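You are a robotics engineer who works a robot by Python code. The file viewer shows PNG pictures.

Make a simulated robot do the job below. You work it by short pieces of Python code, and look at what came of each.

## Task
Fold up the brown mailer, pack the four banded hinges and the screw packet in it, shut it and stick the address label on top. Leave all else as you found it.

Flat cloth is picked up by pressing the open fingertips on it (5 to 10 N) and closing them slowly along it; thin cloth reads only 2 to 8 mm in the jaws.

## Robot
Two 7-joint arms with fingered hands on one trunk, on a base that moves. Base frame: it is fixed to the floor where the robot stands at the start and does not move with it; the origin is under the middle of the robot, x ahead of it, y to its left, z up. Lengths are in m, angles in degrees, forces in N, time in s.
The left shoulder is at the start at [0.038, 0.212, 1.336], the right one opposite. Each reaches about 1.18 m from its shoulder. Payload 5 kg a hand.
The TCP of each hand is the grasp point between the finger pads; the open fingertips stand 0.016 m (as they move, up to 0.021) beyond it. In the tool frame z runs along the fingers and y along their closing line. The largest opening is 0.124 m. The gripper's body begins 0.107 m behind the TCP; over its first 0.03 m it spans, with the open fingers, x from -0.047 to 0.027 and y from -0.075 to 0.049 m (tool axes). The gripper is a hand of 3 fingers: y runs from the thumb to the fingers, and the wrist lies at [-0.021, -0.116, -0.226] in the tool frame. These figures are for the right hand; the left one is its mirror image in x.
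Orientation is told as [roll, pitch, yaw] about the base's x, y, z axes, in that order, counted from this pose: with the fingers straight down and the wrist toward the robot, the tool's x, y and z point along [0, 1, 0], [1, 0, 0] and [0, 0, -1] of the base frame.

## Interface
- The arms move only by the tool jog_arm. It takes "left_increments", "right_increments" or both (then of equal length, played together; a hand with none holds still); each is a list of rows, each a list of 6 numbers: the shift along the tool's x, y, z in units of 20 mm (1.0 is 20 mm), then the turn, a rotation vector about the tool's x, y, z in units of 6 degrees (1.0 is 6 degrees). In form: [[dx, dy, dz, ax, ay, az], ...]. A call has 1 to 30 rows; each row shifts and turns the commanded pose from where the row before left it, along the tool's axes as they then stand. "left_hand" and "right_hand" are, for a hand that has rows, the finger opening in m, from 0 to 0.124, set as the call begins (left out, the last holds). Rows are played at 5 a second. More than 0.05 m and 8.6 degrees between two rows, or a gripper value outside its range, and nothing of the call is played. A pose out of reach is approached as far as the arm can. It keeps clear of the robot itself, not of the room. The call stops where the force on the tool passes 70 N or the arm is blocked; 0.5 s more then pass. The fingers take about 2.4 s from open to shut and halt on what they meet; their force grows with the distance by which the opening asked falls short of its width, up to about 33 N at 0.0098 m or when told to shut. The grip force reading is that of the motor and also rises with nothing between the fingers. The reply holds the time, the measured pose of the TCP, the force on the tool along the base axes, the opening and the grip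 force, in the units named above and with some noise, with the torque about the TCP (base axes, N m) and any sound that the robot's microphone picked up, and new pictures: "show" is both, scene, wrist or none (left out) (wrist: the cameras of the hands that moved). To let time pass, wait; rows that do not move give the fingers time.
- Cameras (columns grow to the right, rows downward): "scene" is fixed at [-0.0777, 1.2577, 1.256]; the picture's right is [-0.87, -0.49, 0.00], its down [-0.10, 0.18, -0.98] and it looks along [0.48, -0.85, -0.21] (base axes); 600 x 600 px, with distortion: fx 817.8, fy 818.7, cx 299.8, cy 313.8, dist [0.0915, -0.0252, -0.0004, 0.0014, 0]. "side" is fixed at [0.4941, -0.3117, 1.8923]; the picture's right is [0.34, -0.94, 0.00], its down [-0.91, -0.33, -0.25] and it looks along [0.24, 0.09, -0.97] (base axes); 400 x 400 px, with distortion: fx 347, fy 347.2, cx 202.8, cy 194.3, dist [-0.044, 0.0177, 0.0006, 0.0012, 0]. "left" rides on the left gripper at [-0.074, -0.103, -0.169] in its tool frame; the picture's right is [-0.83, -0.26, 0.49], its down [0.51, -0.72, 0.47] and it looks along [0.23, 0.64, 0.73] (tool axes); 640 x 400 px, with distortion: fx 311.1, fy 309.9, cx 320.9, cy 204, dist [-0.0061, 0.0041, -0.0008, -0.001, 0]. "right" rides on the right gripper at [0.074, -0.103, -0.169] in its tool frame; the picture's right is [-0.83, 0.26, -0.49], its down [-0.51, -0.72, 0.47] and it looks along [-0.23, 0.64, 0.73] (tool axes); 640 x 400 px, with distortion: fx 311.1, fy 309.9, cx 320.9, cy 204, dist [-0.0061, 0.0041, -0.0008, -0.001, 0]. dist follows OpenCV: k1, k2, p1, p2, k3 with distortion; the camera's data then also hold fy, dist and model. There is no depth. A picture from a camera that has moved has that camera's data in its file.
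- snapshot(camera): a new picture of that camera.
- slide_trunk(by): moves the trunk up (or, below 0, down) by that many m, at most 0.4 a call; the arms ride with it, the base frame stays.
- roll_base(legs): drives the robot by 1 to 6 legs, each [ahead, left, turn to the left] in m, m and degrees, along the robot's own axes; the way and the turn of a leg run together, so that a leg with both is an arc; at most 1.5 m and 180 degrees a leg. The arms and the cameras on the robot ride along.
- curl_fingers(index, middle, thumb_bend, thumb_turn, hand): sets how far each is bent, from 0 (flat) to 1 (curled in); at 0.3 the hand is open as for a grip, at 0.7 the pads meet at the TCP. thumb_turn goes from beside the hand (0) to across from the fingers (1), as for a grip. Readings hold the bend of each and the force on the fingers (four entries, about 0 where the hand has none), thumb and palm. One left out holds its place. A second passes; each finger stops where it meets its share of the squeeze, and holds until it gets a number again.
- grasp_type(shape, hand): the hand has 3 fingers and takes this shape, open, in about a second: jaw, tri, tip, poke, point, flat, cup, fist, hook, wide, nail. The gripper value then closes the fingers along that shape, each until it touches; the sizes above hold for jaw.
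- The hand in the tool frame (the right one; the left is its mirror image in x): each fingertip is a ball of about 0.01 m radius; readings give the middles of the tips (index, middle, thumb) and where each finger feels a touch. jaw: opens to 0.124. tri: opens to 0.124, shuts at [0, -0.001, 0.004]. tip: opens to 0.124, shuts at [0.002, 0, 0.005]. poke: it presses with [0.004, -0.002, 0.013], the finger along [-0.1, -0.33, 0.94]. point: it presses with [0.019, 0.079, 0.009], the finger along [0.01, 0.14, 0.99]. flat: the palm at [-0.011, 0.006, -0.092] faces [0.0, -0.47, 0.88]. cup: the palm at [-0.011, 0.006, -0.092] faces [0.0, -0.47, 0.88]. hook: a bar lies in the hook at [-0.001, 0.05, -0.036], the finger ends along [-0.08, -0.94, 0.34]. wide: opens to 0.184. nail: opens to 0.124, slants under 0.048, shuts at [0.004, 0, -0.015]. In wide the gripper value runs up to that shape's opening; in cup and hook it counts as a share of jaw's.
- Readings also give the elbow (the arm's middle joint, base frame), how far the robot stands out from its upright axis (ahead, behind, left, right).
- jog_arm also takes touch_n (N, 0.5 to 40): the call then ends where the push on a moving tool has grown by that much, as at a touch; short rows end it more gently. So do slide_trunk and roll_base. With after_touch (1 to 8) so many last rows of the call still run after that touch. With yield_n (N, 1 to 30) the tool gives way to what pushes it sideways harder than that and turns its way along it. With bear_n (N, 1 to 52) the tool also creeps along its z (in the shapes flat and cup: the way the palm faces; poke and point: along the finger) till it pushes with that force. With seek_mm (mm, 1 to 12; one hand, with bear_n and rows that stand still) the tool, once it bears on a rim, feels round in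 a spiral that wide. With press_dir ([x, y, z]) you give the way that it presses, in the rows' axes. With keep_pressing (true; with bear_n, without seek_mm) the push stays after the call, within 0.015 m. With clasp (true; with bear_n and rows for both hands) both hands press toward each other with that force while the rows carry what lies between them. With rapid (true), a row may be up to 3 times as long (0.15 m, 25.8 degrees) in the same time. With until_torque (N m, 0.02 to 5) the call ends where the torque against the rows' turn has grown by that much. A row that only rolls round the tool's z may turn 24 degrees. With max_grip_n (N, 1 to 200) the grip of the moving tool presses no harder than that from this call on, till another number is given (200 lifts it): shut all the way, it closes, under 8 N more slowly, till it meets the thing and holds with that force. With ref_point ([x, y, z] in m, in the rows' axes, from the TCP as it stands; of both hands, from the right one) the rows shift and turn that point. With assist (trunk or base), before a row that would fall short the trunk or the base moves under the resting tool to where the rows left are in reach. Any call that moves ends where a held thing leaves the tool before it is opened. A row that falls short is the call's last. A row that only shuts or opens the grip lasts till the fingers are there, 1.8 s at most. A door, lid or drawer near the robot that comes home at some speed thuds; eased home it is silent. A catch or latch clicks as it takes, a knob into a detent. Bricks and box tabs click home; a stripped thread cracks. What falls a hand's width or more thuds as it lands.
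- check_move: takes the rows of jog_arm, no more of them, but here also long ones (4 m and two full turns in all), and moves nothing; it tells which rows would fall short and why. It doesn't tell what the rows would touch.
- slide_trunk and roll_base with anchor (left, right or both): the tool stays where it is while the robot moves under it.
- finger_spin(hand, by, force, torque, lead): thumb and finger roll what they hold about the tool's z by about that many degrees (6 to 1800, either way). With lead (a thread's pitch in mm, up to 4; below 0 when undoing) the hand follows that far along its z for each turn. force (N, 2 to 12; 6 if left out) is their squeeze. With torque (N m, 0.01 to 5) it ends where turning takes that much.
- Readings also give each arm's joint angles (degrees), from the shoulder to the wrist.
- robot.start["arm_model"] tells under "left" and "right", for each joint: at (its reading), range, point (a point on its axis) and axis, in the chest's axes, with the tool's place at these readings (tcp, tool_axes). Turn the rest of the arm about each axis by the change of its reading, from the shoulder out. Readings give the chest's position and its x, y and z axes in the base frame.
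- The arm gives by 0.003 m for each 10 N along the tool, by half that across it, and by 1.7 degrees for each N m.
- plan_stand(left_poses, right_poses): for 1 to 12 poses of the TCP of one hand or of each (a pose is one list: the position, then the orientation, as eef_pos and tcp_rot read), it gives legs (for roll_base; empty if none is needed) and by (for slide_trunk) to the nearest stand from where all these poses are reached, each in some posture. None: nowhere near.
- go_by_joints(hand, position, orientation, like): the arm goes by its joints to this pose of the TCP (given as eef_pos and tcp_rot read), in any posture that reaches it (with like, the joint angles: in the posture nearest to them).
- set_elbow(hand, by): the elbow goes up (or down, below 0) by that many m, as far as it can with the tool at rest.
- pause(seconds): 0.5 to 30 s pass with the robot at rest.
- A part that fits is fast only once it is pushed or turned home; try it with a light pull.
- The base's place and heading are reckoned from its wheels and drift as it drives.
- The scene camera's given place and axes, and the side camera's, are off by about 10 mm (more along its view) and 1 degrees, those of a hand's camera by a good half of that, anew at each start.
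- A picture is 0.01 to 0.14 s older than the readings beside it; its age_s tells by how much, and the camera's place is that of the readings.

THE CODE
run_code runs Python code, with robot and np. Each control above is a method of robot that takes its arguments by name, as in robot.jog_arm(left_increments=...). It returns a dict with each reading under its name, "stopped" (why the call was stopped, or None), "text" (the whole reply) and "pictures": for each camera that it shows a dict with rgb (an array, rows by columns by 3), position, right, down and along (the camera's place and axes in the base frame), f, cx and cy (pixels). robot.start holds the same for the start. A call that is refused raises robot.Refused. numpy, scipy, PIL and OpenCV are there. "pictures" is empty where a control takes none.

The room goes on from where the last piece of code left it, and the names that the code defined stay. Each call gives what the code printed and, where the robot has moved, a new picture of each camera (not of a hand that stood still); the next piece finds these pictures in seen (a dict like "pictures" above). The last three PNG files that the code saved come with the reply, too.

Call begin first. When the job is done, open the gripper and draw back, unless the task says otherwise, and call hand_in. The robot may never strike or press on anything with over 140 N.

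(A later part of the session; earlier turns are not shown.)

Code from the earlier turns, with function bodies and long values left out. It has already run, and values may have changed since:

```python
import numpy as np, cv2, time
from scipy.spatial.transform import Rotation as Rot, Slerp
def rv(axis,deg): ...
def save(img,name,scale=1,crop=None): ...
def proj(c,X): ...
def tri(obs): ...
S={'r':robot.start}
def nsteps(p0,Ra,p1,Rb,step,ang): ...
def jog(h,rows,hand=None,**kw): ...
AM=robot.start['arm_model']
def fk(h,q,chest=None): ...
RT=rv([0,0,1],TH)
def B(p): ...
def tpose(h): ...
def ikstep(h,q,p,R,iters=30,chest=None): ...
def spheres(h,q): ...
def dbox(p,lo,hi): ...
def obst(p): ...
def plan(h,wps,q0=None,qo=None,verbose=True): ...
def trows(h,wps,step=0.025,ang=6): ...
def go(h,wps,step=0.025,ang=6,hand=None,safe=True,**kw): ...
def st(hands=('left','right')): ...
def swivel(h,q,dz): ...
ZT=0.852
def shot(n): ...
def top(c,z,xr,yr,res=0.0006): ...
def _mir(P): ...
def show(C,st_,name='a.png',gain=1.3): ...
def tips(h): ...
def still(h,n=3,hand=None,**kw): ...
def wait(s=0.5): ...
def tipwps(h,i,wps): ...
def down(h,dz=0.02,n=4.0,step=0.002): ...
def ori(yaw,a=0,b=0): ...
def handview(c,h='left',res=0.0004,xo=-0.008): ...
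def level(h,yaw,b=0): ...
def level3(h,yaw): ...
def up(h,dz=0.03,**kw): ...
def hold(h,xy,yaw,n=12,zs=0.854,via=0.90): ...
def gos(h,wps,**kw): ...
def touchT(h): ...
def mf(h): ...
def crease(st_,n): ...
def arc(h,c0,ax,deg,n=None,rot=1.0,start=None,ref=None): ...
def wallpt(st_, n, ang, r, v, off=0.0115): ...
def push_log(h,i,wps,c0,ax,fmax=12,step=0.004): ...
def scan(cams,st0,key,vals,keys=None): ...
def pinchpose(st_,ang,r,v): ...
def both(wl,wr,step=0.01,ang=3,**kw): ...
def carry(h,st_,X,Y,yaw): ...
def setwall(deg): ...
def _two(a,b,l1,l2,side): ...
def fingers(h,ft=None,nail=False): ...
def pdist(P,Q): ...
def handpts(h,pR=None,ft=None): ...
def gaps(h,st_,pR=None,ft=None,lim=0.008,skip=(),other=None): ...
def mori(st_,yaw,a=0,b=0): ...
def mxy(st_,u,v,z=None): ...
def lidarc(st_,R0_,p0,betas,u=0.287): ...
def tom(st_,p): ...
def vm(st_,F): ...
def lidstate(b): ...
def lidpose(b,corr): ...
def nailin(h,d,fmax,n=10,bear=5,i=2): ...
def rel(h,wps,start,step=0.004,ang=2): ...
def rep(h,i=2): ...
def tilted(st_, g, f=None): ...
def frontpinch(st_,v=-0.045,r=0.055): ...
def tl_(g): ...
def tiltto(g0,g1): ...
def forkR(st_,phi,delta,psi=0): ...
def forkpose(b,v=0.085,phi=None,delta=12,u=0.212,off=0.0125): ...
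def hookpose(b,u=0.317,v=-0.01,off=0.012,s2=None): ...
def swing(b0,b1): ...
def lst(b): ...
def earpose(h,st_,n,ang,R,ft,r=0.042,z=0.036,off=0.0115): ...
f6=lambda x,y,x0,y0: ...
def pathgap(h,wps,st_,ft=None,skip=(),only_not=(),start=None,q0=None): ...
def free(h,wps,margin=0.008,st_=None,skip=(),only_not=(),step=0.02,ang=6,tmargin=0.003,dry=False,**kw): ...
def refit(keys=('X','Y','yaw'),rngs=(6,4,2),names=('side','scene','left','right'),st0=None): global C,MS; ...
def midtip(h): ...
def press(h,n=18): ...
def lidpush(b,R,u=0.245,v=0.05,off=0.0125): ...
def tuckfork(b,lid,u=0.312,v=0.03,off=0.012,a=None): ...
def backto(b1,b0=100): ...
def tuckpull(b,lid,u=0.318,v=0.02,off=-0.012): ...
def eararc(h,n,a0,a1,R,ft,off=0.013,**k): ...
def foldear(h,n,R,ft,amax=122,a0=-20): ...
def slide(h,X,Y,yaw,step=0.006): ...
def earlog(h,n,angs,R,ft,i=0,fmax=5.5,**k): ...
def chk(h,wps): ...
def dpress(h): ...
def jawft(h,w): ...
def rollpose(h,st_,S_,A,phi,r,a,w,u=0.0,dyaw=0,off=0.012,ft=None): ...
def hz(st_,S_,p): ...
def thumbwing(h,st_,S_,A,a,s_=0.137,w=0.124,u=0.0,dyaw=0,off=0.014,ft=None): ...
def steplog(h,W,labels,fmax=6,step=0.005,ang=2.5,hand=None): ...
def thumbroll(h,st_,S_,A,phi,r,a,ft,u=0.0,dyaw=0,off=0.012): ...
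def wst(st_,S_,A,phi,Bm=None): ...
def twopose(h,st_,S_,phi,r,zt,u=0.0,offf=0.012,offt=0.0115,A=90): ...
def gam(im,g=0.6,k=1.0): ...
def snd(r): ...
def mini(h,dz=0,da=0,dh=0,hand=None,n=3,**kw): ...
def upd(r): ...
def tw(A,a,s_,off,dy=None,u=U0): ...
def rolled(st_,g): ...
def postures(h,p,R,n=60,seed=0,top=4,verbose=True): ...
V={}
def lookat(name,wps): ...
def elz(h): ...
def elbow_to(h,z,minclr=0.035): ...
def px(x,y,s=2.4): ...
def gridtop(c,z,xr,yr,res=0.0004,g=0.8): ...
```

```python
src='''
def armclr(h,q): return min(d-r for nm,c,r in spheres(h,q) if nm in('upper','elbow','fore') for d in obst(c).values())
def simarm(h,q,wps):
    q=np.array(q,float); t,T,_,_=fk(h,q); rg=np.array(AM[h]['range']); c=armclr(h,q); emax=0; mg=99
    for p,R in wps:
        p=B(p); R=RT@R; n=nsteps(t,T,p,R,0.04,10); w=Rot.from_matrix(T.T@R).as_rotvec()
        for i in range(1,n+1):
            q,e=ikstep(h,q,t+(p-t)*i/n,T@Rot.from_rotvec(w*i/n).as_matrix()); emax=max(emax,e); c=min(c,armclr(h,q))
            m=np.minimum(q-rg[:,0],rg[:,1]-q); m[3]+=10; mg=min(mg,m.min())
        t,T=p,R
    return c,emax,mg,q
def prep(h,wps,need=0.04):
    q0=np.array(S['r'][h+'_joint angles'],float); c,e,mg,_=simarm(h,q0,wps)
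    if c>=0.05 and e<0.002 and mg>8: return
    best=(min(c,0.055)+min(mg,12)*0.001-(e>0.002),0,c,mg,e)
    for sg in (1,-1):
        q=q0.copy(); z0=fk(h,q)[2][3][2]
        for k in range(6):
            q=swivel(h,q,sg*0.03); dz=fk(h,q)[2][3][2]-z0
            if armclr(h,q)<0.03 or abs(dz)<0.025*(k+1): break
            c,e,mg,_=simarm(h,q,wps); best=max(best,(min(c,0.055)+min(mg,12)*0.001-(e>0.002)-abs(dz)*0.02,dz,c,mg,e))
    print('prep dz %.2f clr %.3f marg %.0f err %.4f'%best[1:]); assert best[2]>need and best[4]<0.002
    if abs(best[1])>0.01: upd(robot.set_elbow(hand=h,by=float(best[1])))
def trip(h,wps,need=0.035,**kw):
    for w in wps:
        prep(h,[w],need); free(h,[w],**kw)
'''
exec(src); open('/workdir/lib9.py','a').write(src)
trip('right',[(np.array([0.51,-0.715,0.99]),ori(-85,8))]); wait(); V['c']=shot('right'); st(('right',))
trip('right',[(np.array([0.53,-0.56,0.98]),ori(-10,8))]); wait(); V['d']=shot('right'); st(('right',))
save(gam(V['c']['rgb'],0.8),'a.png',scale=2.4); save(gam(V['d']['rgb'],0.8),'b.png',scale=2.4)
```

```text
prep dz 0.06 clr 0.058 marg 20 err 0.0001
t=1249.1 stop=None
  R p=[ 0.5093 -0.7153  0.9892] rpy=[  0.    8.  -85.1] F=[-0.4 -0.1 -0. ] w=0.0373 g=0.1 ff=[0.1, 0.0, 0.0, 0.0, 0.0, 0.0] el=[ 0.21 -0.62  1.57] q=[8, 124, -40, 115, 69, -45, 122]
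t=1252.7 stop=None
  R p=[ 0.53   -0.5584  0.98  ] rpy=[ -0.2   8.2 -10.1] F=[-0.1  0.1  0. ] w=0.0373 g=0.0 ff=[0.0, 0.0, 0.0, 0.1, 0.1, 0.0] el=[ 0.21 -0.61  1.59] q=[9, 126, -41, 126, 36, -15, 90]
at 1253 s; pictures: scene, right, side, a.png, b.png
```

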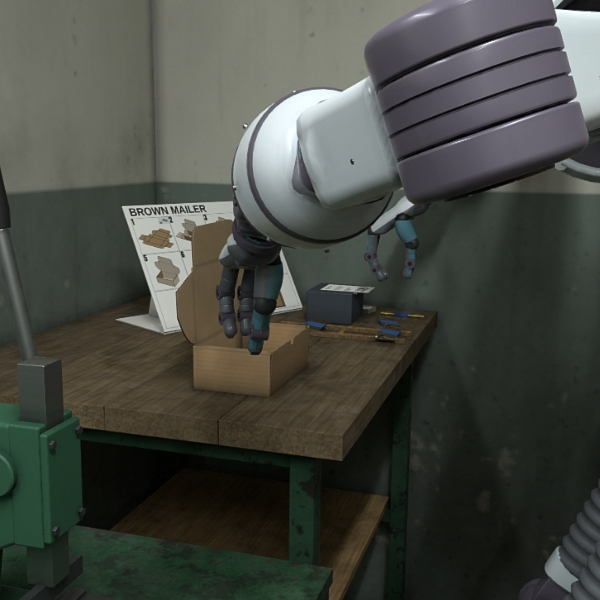

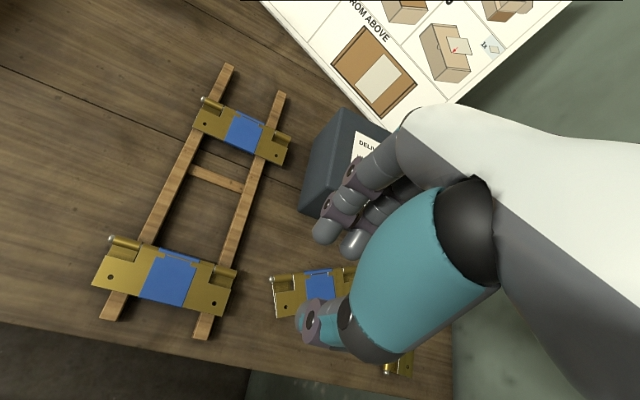

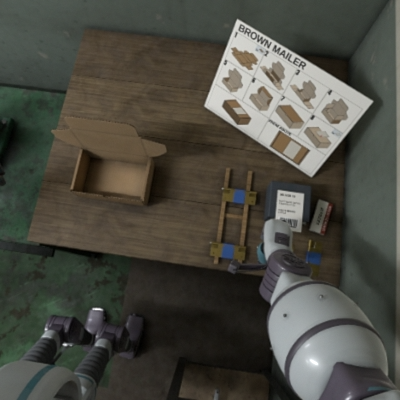

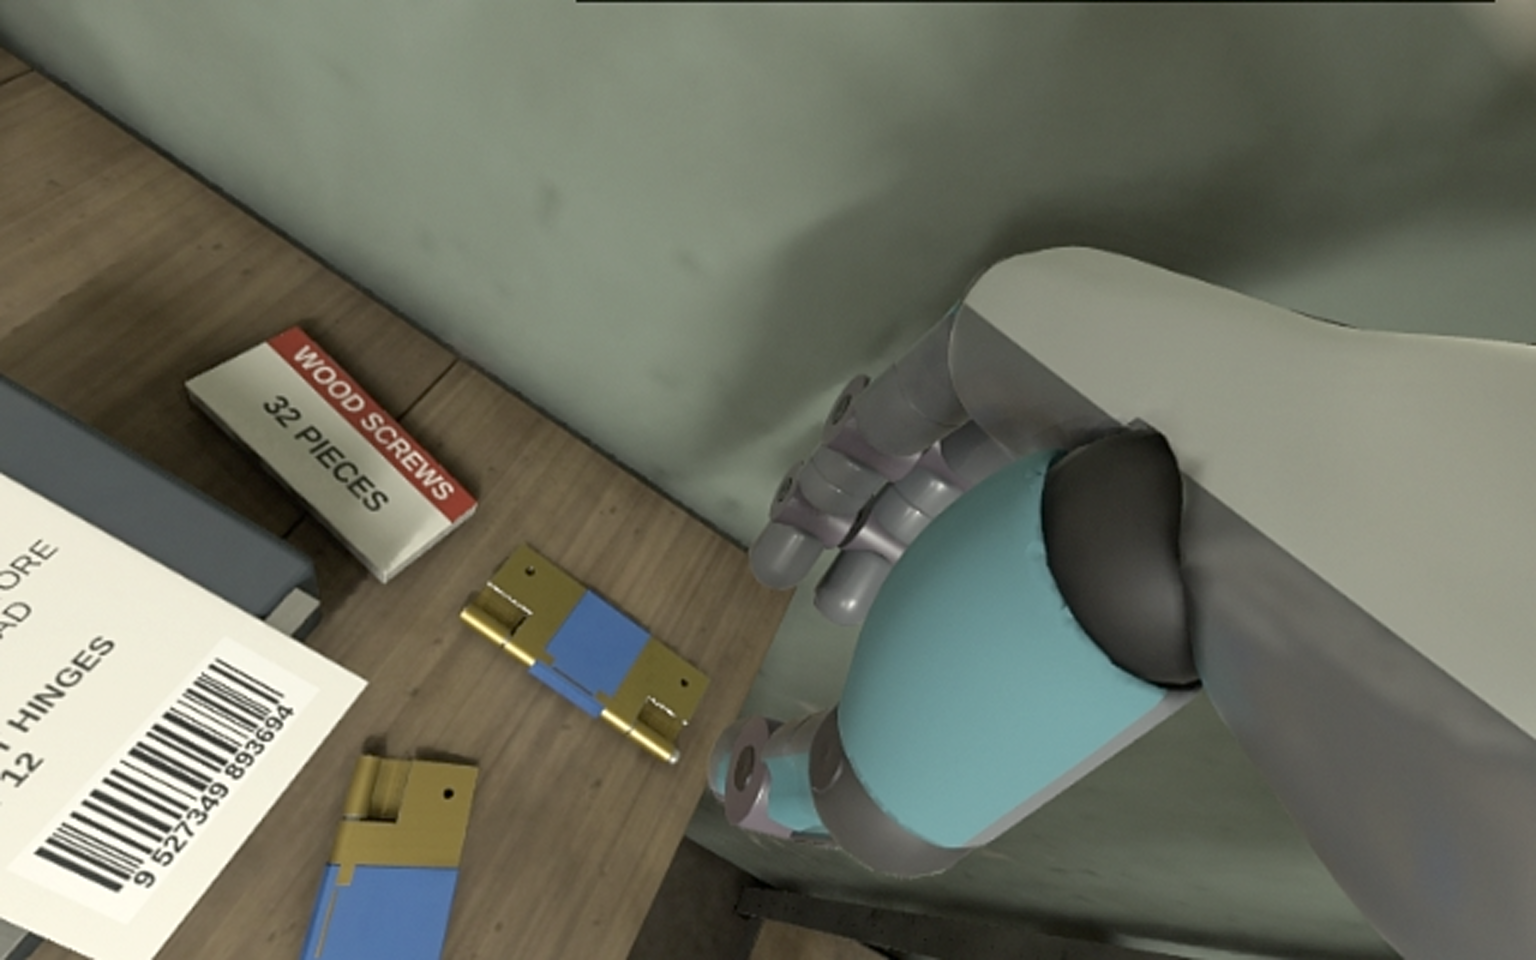

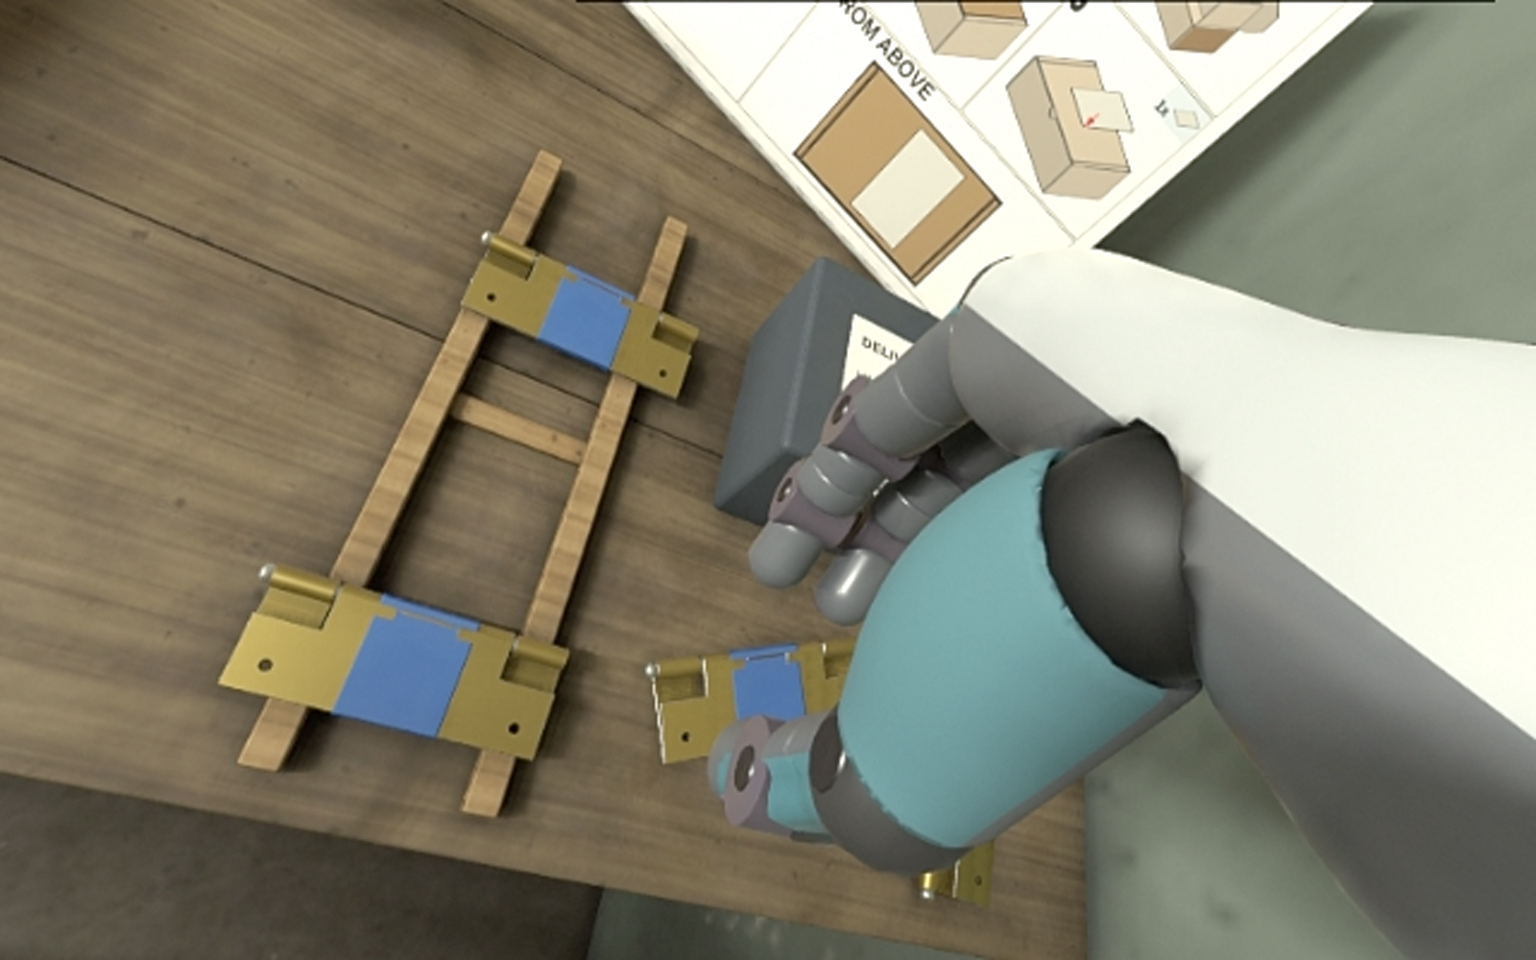

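```python
for nm,obs in [('h2 holeR',dict(a=(502,584),b=(217,568),d=(662,373))),('h2 holeL',dict(a=(318,490),d=(491,297))),('h2 pin',dict(a=(335,422),d=(487,238))),('rail far R',dict(a=(566,398),b=(69,350),d=(668,216))),
  ('h3 holeL',dict(b=(517,888),d=(685,737))),('h3 holeR',dict(b=(655,724),c=(448,793))),('h3 pin',dict(a=(391,945),b=(439,867),d=(652,670))),('h4 hole far',dict(b=(787,607),c=(530,571))),('h4 hole near',dict(c=(684,683),d=(978,881))),('h4 pin',dict(c=(674,757),d=(928,893))),
  ('pk far L',dict(b=(663,364),c=(187,381))),('pk far R',dict(b=(740,364),c=(295,326))),('pk near R',dict(a=(868,938),c=(477,506))),('labBR',dict(a=(765,930),b=(692,604),c=(367,683))),('labTL',dict(a=(705,562),b=(375,385),d=(853,315))),('seam',dict(b=(590,160),c=(0,83)))]:
    X,e=tri([(V[k],px(*v_)) for k,v_ in obs.items()]); print(nm,X,np.abs(e).max())
save(gridtop(V['c'],0.860,(0.45,0.76),(-0.84,-0.55),0.0003),'a.png'); save(gridtop(V['d'],0.875,(0.45,0.76),(-0.66,-0.38),0.0003),'b.png')
```

```text
h2 holeR [ 0.6832 -0.5251  0.8593] 0.5
h2 holeL [ 0.6835 -0.4419  0.8597] 0.0
h2 pin [ 0.7133 -0.4298  0.8593] 0.1
rail far R [ 0.784  -0.5043  0.8542] 0.5
h3 holeL [ 0.5242 -0.5804  0.8508] 0.3
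h3 holeR [ 0.5561 -0.657   0.8504] 0.0
h3 pin [ 0.5466 -0.5584  0.8532] 0.9
h4 hole far [ 0.5783 -0.7435  0.8515] 0.1
h4 hole near [ 0.496  -0.7382  0.8501] 0.0
h4 pin [ 0.486  -0.7082  0.8527] 0.3
pk far L [ 0.7208 -0.7334  0.8567] 0.0
pk far R [ 0.7076 -0.7723  0.8645] 0.3
pk near R [ 0.6128 -0.7548  0.8532] 1.0
labBR [ 0.5974 -0.6667  0.9239] 1.5
labTL [ 0.7138 -0.5912  0.9206] 0.8
seam [ 1.0702 -0.9139  0.5834] 10.4
at 1253 s; pictures: a.png, b.png
```

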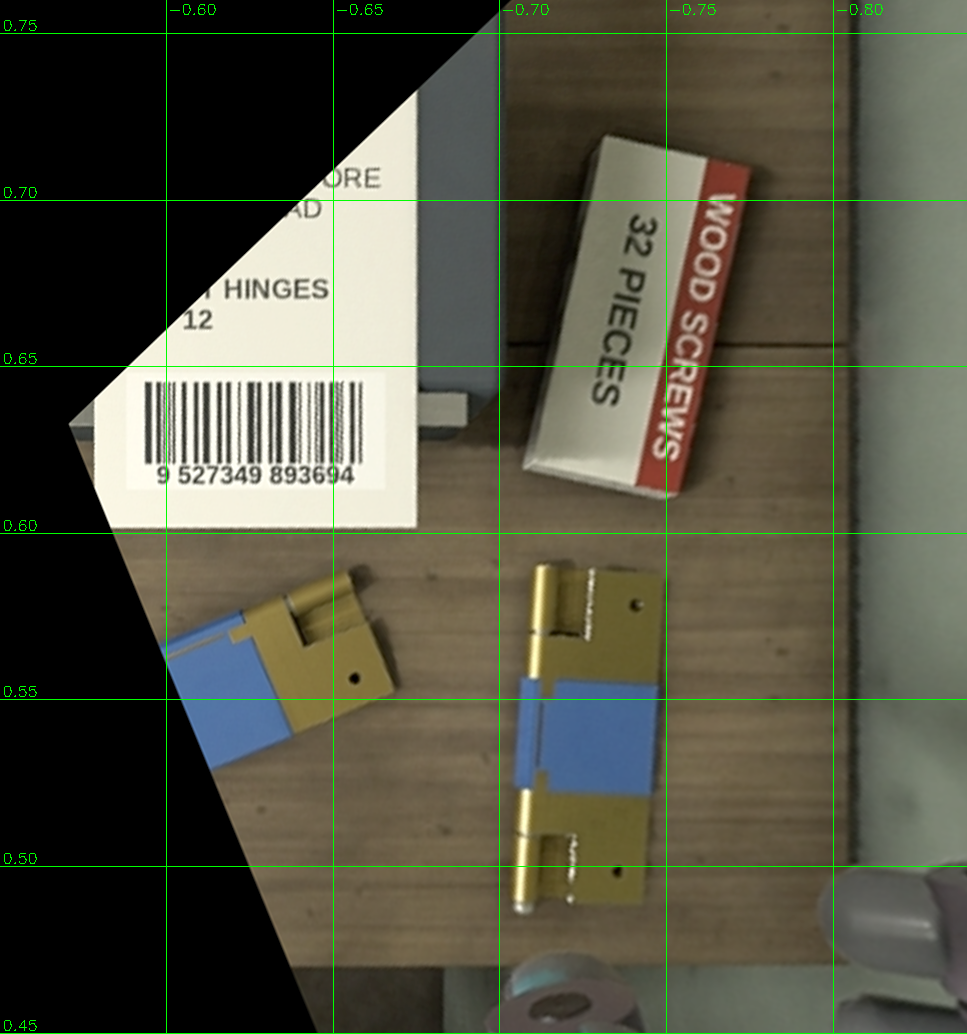

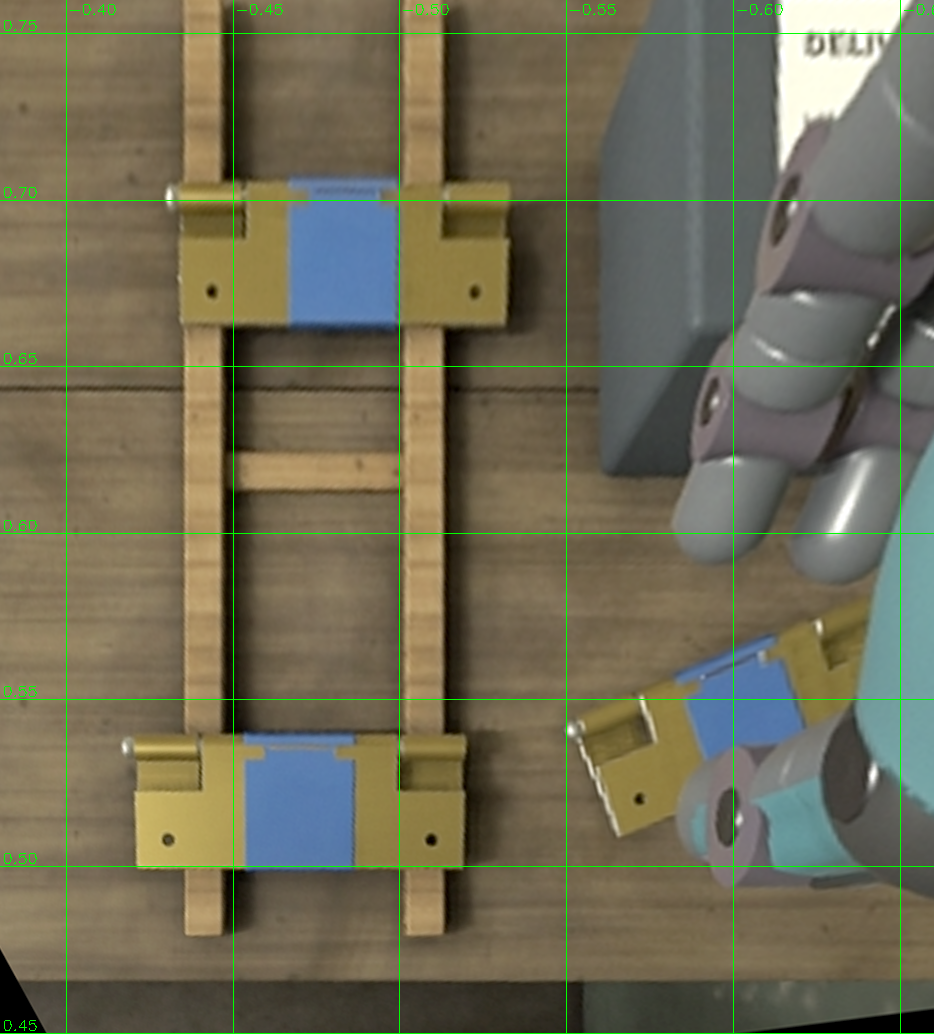

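```python
PARTS={'h1':(0.5205,-0.470,0),'h2':(0.692,-0.485,0),'h3':(0.552,-0.6133,22),'h4':(0.5395,-0.726,-93.4)}
upd(robot.grasp_type(shape='nail',hand='right')); still('right',9,0.047,max_grip_n=200); ftn=np.array(S['r']['right_fingertips']); print(ftn,S['r']['right_grip_width'],S['r']['right_bend'])
x,y,yw=PARTS['h3']; R=ori(yw); mid=(ftn[0]+ftn[2])/2
pg=np.array([x,y,ZT+0.045])-R@mid
print(pg); prep('right',[(pg+[0,0,0.04],R),(pg-[0,0,0.035],R)]); plan('right',[(pg+[0,0,0.04],R),(pg-[0,0,0.035],R)])
def handroom(h,pR,ft=None,skipk=('parts',)):
    N,X,r=handpts(h,pR,ft); out={}
    for n,x_,r_ in zip(N,X,r):
        for k,d in obst2(x_).items():
            if k not in skipk and d-r_<min(0.02,out.get(k,(0,9))[1]/1000 if k in out else 9): out[k]=(n,round((d-r_)*1000))
    return out
def obst2(p):
    return {'wall':p[1]+0.806,'disp':dbox(p,[0.622,-0.688,0.8],[0.745,-0.565,0.925]),'label':dbox(p,[0.596,-0.669,0.915],[0.715,-0.59,0.927])}
print(handroom('right',(pg-[0,0,0.035],R)),handroom('right',(pg,R)),handroom('right',(pg+[0,0,0.03],R)))
```

```text
[[ 0.0032  0.033  -0.0147]
 [-0.013  -0.0046 -0.0569]
 [ 0.0039 -0.0349 -0.0155]] 0.0479 [0.65, 0.93, 0.44, 1.0]
[ 0.5542 -0.6162  0.8819]
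prep dz 0.00 clr 0.049 marg 24 err 0.0000
plan right: err 0.0000 room -0.002 ('palm', 'disp') other 0.472 ('upper', 'upper') jmarg 22(j4) q=[3, 106, -40, 104, 14, 9, 71] elbow=[ 0.2  -0.67  1.43]
{'label': ('idx0', -13), 'disp': ('idx1', -4)} {'label': ('idx1', -11), 'disp': ('idx1', -4)} {'label': ('idx2', -7), 'disp': ('idx1', 11)}
at 1257 s; pictures: scene, right, side
```

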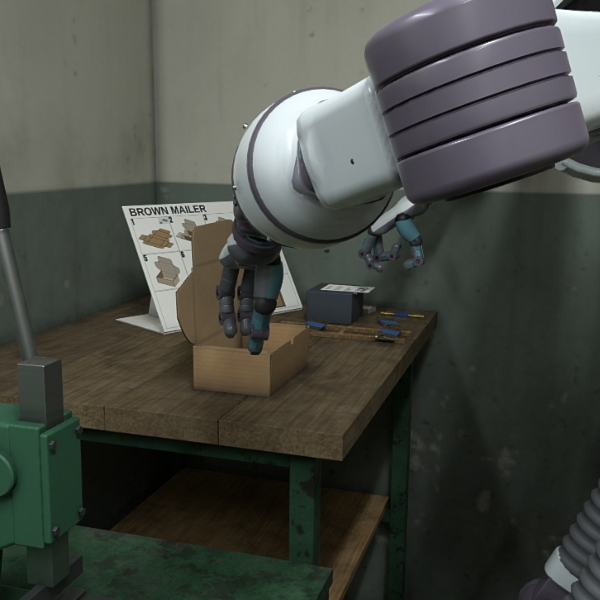

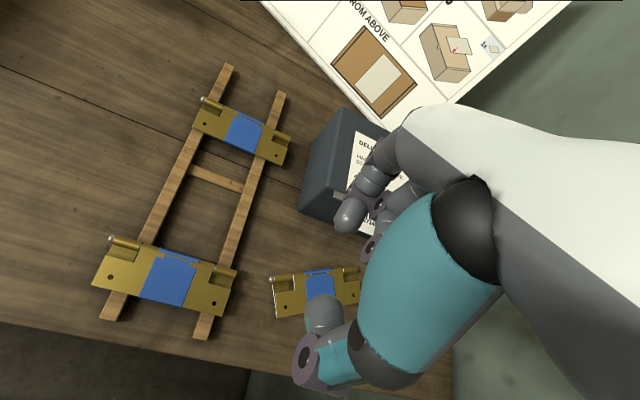

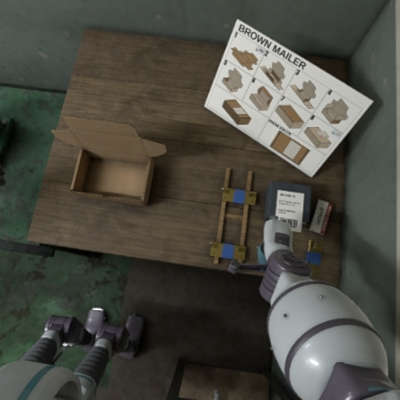

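```python
x,y,yw=PARTS['h4']; R=ori(yw)
pg=np.array([x,y,ZT+0.035])-R@mid
print(handroom('right',(pg-[0,0,0.025],R)),handroom('right',(pg,R)),handroom('right',(pg+[0,0,0.05],R)))
trip('right',[(np.array([0.525,-0.66,0.98]),ori(-70,3)),(pg+[0,0.005,0.06],R)],tmargin=-0.01); 
prep('right',[(pg-[0,0,0.025],R)]); go('right',[(pg,R)],step=0.01); wait(); st(('right',))
c=shot('right'); V['e']=c
def marktips(c,h,z,scale=2.4,g=0.8):
    im=cv2.resize(gam(c['rgb'],g),None,fx=scale,fy=scale,interpolation=cv2.INTER_CUBIC)
    for t in tips(h):
        for zz,col in ((t[2],(255,0,0)),(z,(0,255,0))):
            u=(proj(c,[t[0],t[1],zz])[0]+0.5)*scale; cv2.circle(im,(int(u[0]),int(u[1])),5,col,2)
    return im
save(marktips(c,'right',0.857),'a.png'); save(gridtop(c,0.857,(0.46,0.62),(-0.81,-0.65),0.00018),'b.png'); print(tips('right'))
```

```text
{'wall': ('idx1', 0)} {'wall': ('idx1', 0)} {'wall': ('idx1', 0)}
prep dz 0.03 clr 0.071 marg 7 err 0.0000
t=1264.7 stop=None
  R p=[ 0.5346 -0.7291  0.8686] rpy=[ -0.5  -0.1 -93.5] F=[0.1 0.1 0. ] w=0.0479 g=0.0 ff=[0.0, 0.0, 0.0, 0.0, 0.1, 0.0] el=[ 0.33 -0.62  1.49] q=[-26, 122, -18, 107, 58, -49, 148]
[[ 0.5359 -0.7623  0.8833]
 [ 0.5224 -0.7237  0.9256]
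 [ 0.5407 -0.6945  0.884 ]]
at 1265 s; pictures: scene, right, side, a.png, b.png
```

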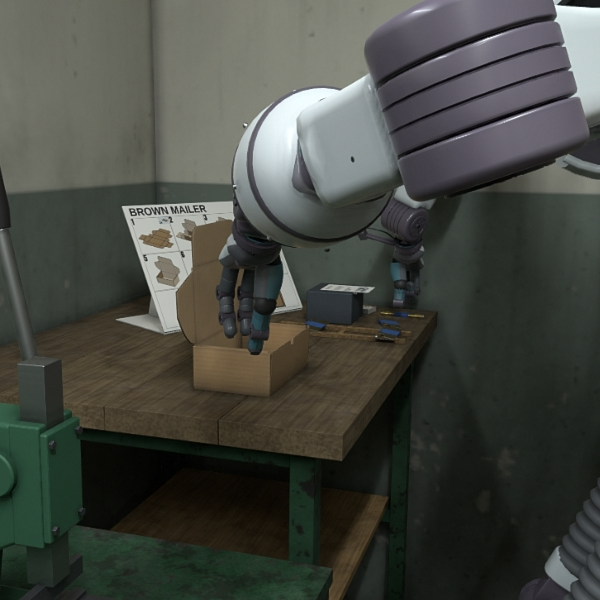

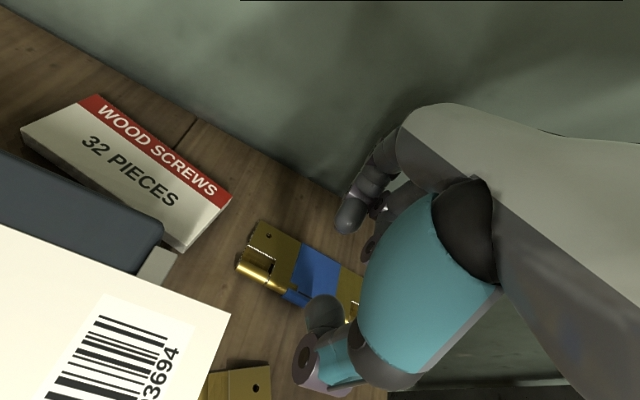

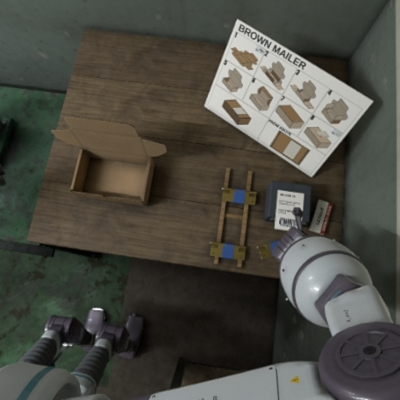

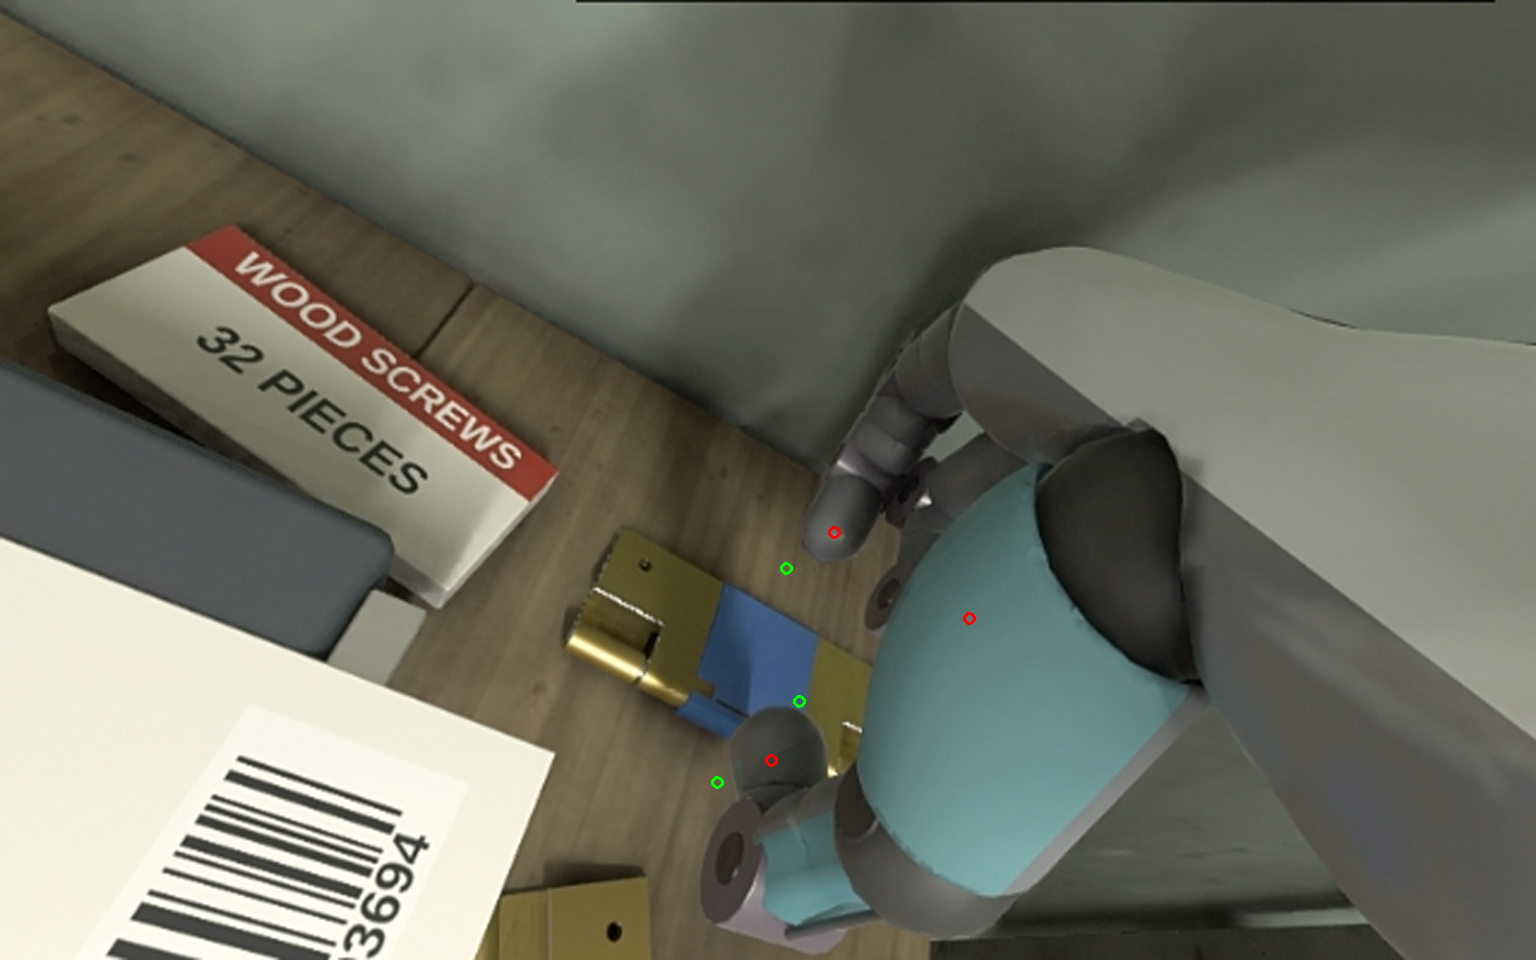

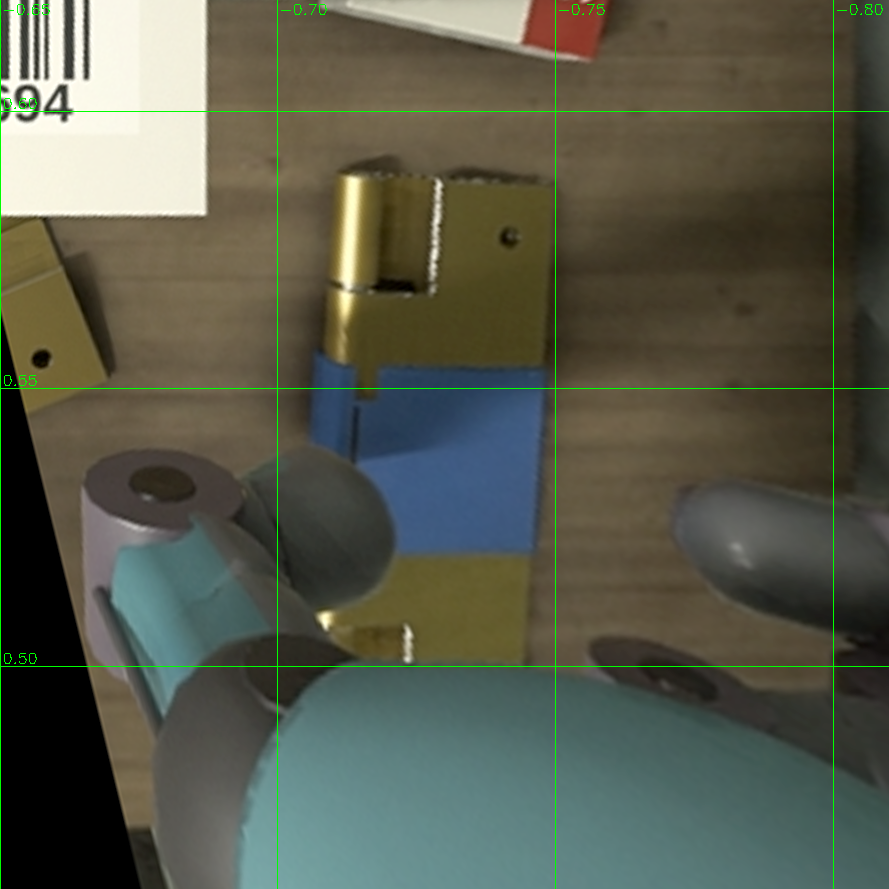

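```python
p,R=tpose('right'); t=tips('right'); m_=(t[0]+t[2])/2
go('right',[(p+[0.5372-m_[0],-0.7268-m_[1],-0.012],ori(-93.4))],step=0.004); wait(); print(tips('right'))
down('right',0.018,3,step=0.0015); print(touchT('right')); st(('right',))
c=shot('right'); save(marktips(c,'right',0.857),'a.png')
```

```text
[[ 0.535  -0.7606  0.8724]
 [ 0.5208 -0.7221  0.9145]
 [ 0.5392 -0.6928  0.873 ]]
touched tips z [0.8605 0.9026 0.8611] F [-0.0122  0.6063  2.65  ] [2.9, 0.0, 0.1, 0.1, 0.0, 0.1]
[[0.541, -0.756, 0.8492], None, None]
t=1269.6 stop=None
  R p=[ 0.535  -0.7267  0.8457] rpy=[  0.1  -0.2 -93. ] F=[-0.   0.6  2.6] w=0.0481 g=0.1 ff=[2.9, 0.0, 0.1, 0.1, 0.0, 0.1] el=[ 0.33 -0.63  1.47] q=[-30, 119, -15, 106, 55, -50, 149]
  extra: {'right_touch': [[0.0075, 0.029, -0.0034], None, None]}
at 1270 s; pictures: scene, right, side, a.png
```

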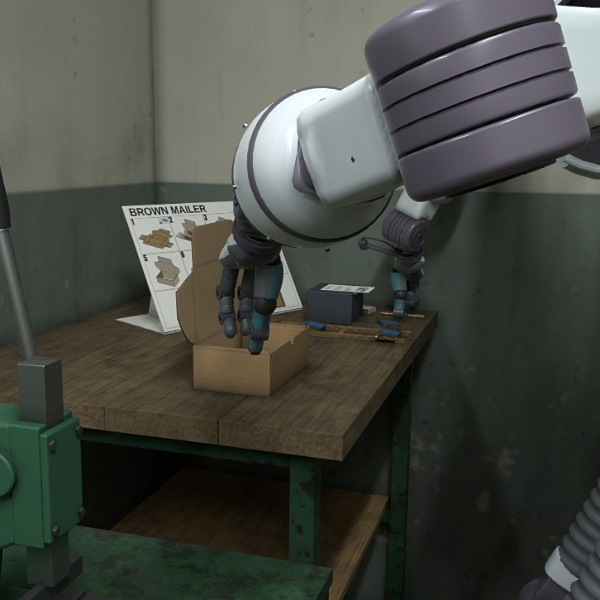

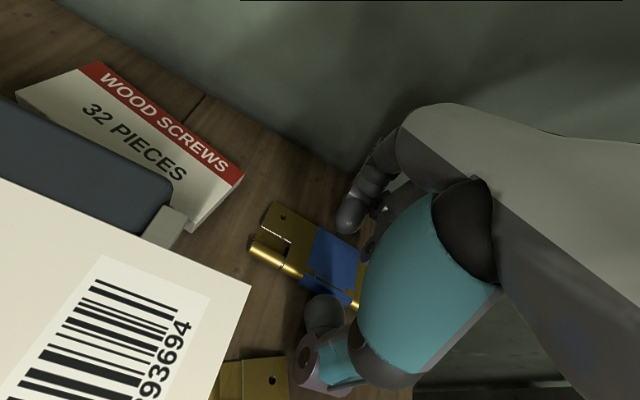

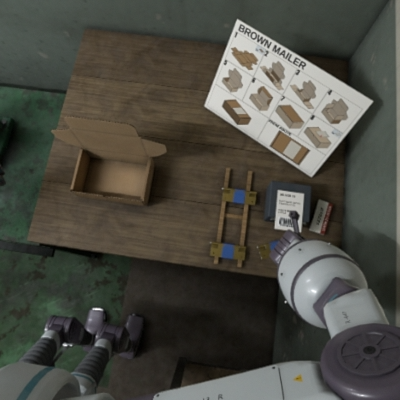

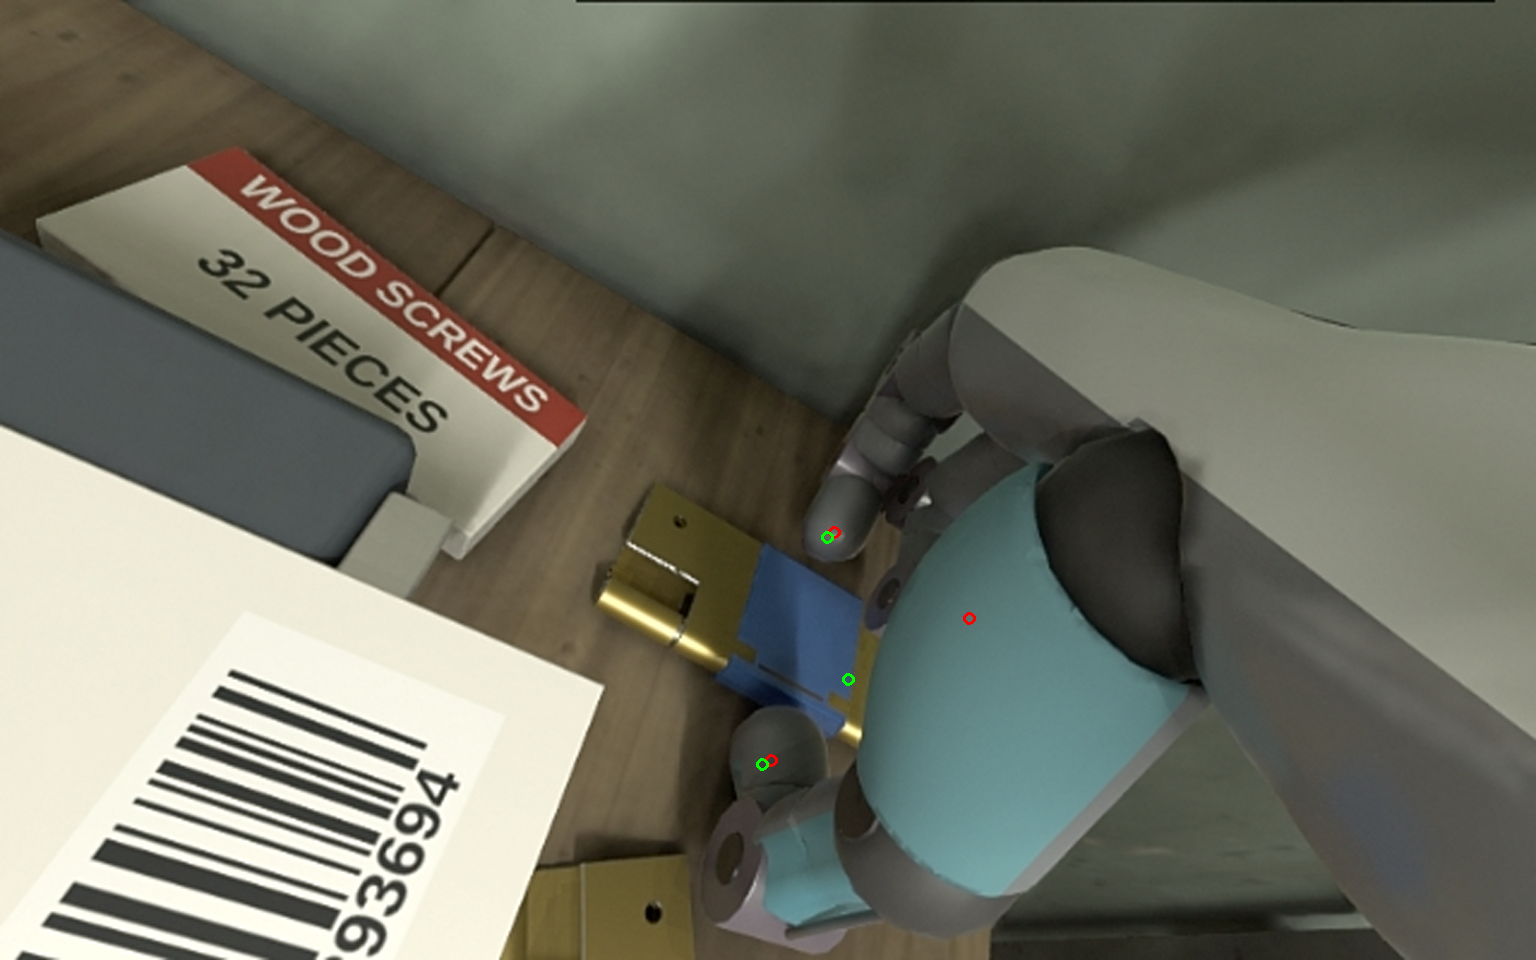

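```python
p,R=tpose('right'); R2=R@rv([1,0,0],-0.8)
jog('right',trows('right',[(p,R2)],0.002)+[[0]*6]*3,bear_n=3); st(('right',))
still('right',6,0.0,bear_n=3,max_grip_n=10); st(('right',)); print(S['r']['right_fingertips'])
p,R=tpose('right'); r=go('right',[(p+[0,0,0.02],R)],step=0.004); wait(0.6); st(('right',))
c=shot('right'); save(gam(c['rgb'],0.8),'a.png',scale=2.4)
```

```text
t=1270.5 stop=None
  R p=[ 0.5352 -0.7265  0.8457] rpy=[  0.4  -0.8 -93.1] F=[0.  0.3 2.7] w=0.0484 g=0.2 ff=[2.1, 0.0, 0.0, 0.1, 0.0, 0.0] el=[ 0.33 -0.63  1.47] q=[-30, 119, -15, 106, 54, -50, 150]
  extra: {'right_touch': [[0.0076, 0.0297, -0.004], None, None]}
t=1273.1 stop=None
  R p=[ 0.5353 -0.7264  0.845 ] rpy=[  0.4  -0.9 -93. ] F=[-0.3  0.   3.2] w=0.0353 g=10.2 ff=[12.2, 0.1, 0.0, 0.0, 9.8, 0.0] el=[ 0.33 -0.63  1.47] q=[-30, 119, -15, 106, 54, -51, 150]
  extra: {'right_touch': [[0.0005, 0.0206, -0.0064], None, [0.0006, -0.0209, -0.01]]}
[[0.0034, 0.0271, -0.0149], [-0.0122, -0.0028, -0.0714], [0.0034, -0.0295, -0.0176]]
t=1275.1 stop=None
  R p=[ 0.5348 -0.7276  0.8639] rpy=[  0.4  -0.7 -93. ] F=[ 0.1 -0.1 -1. ] w=0.0342 g=9.9 ff=[8.7, 0.1, 0.0, 0.0, 8.5, 0.0] el=[ 0.32 -0.63  1.48] q=[-26, 120, -18, 107, 56, -50, 149]
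  extra: {'right_touch': [[-0.0023, 0.0209, -0.0058], None, [0.0, -0.0213, -0.009]]}
at 1275 s; pictures: scene, right, side, a.png
```

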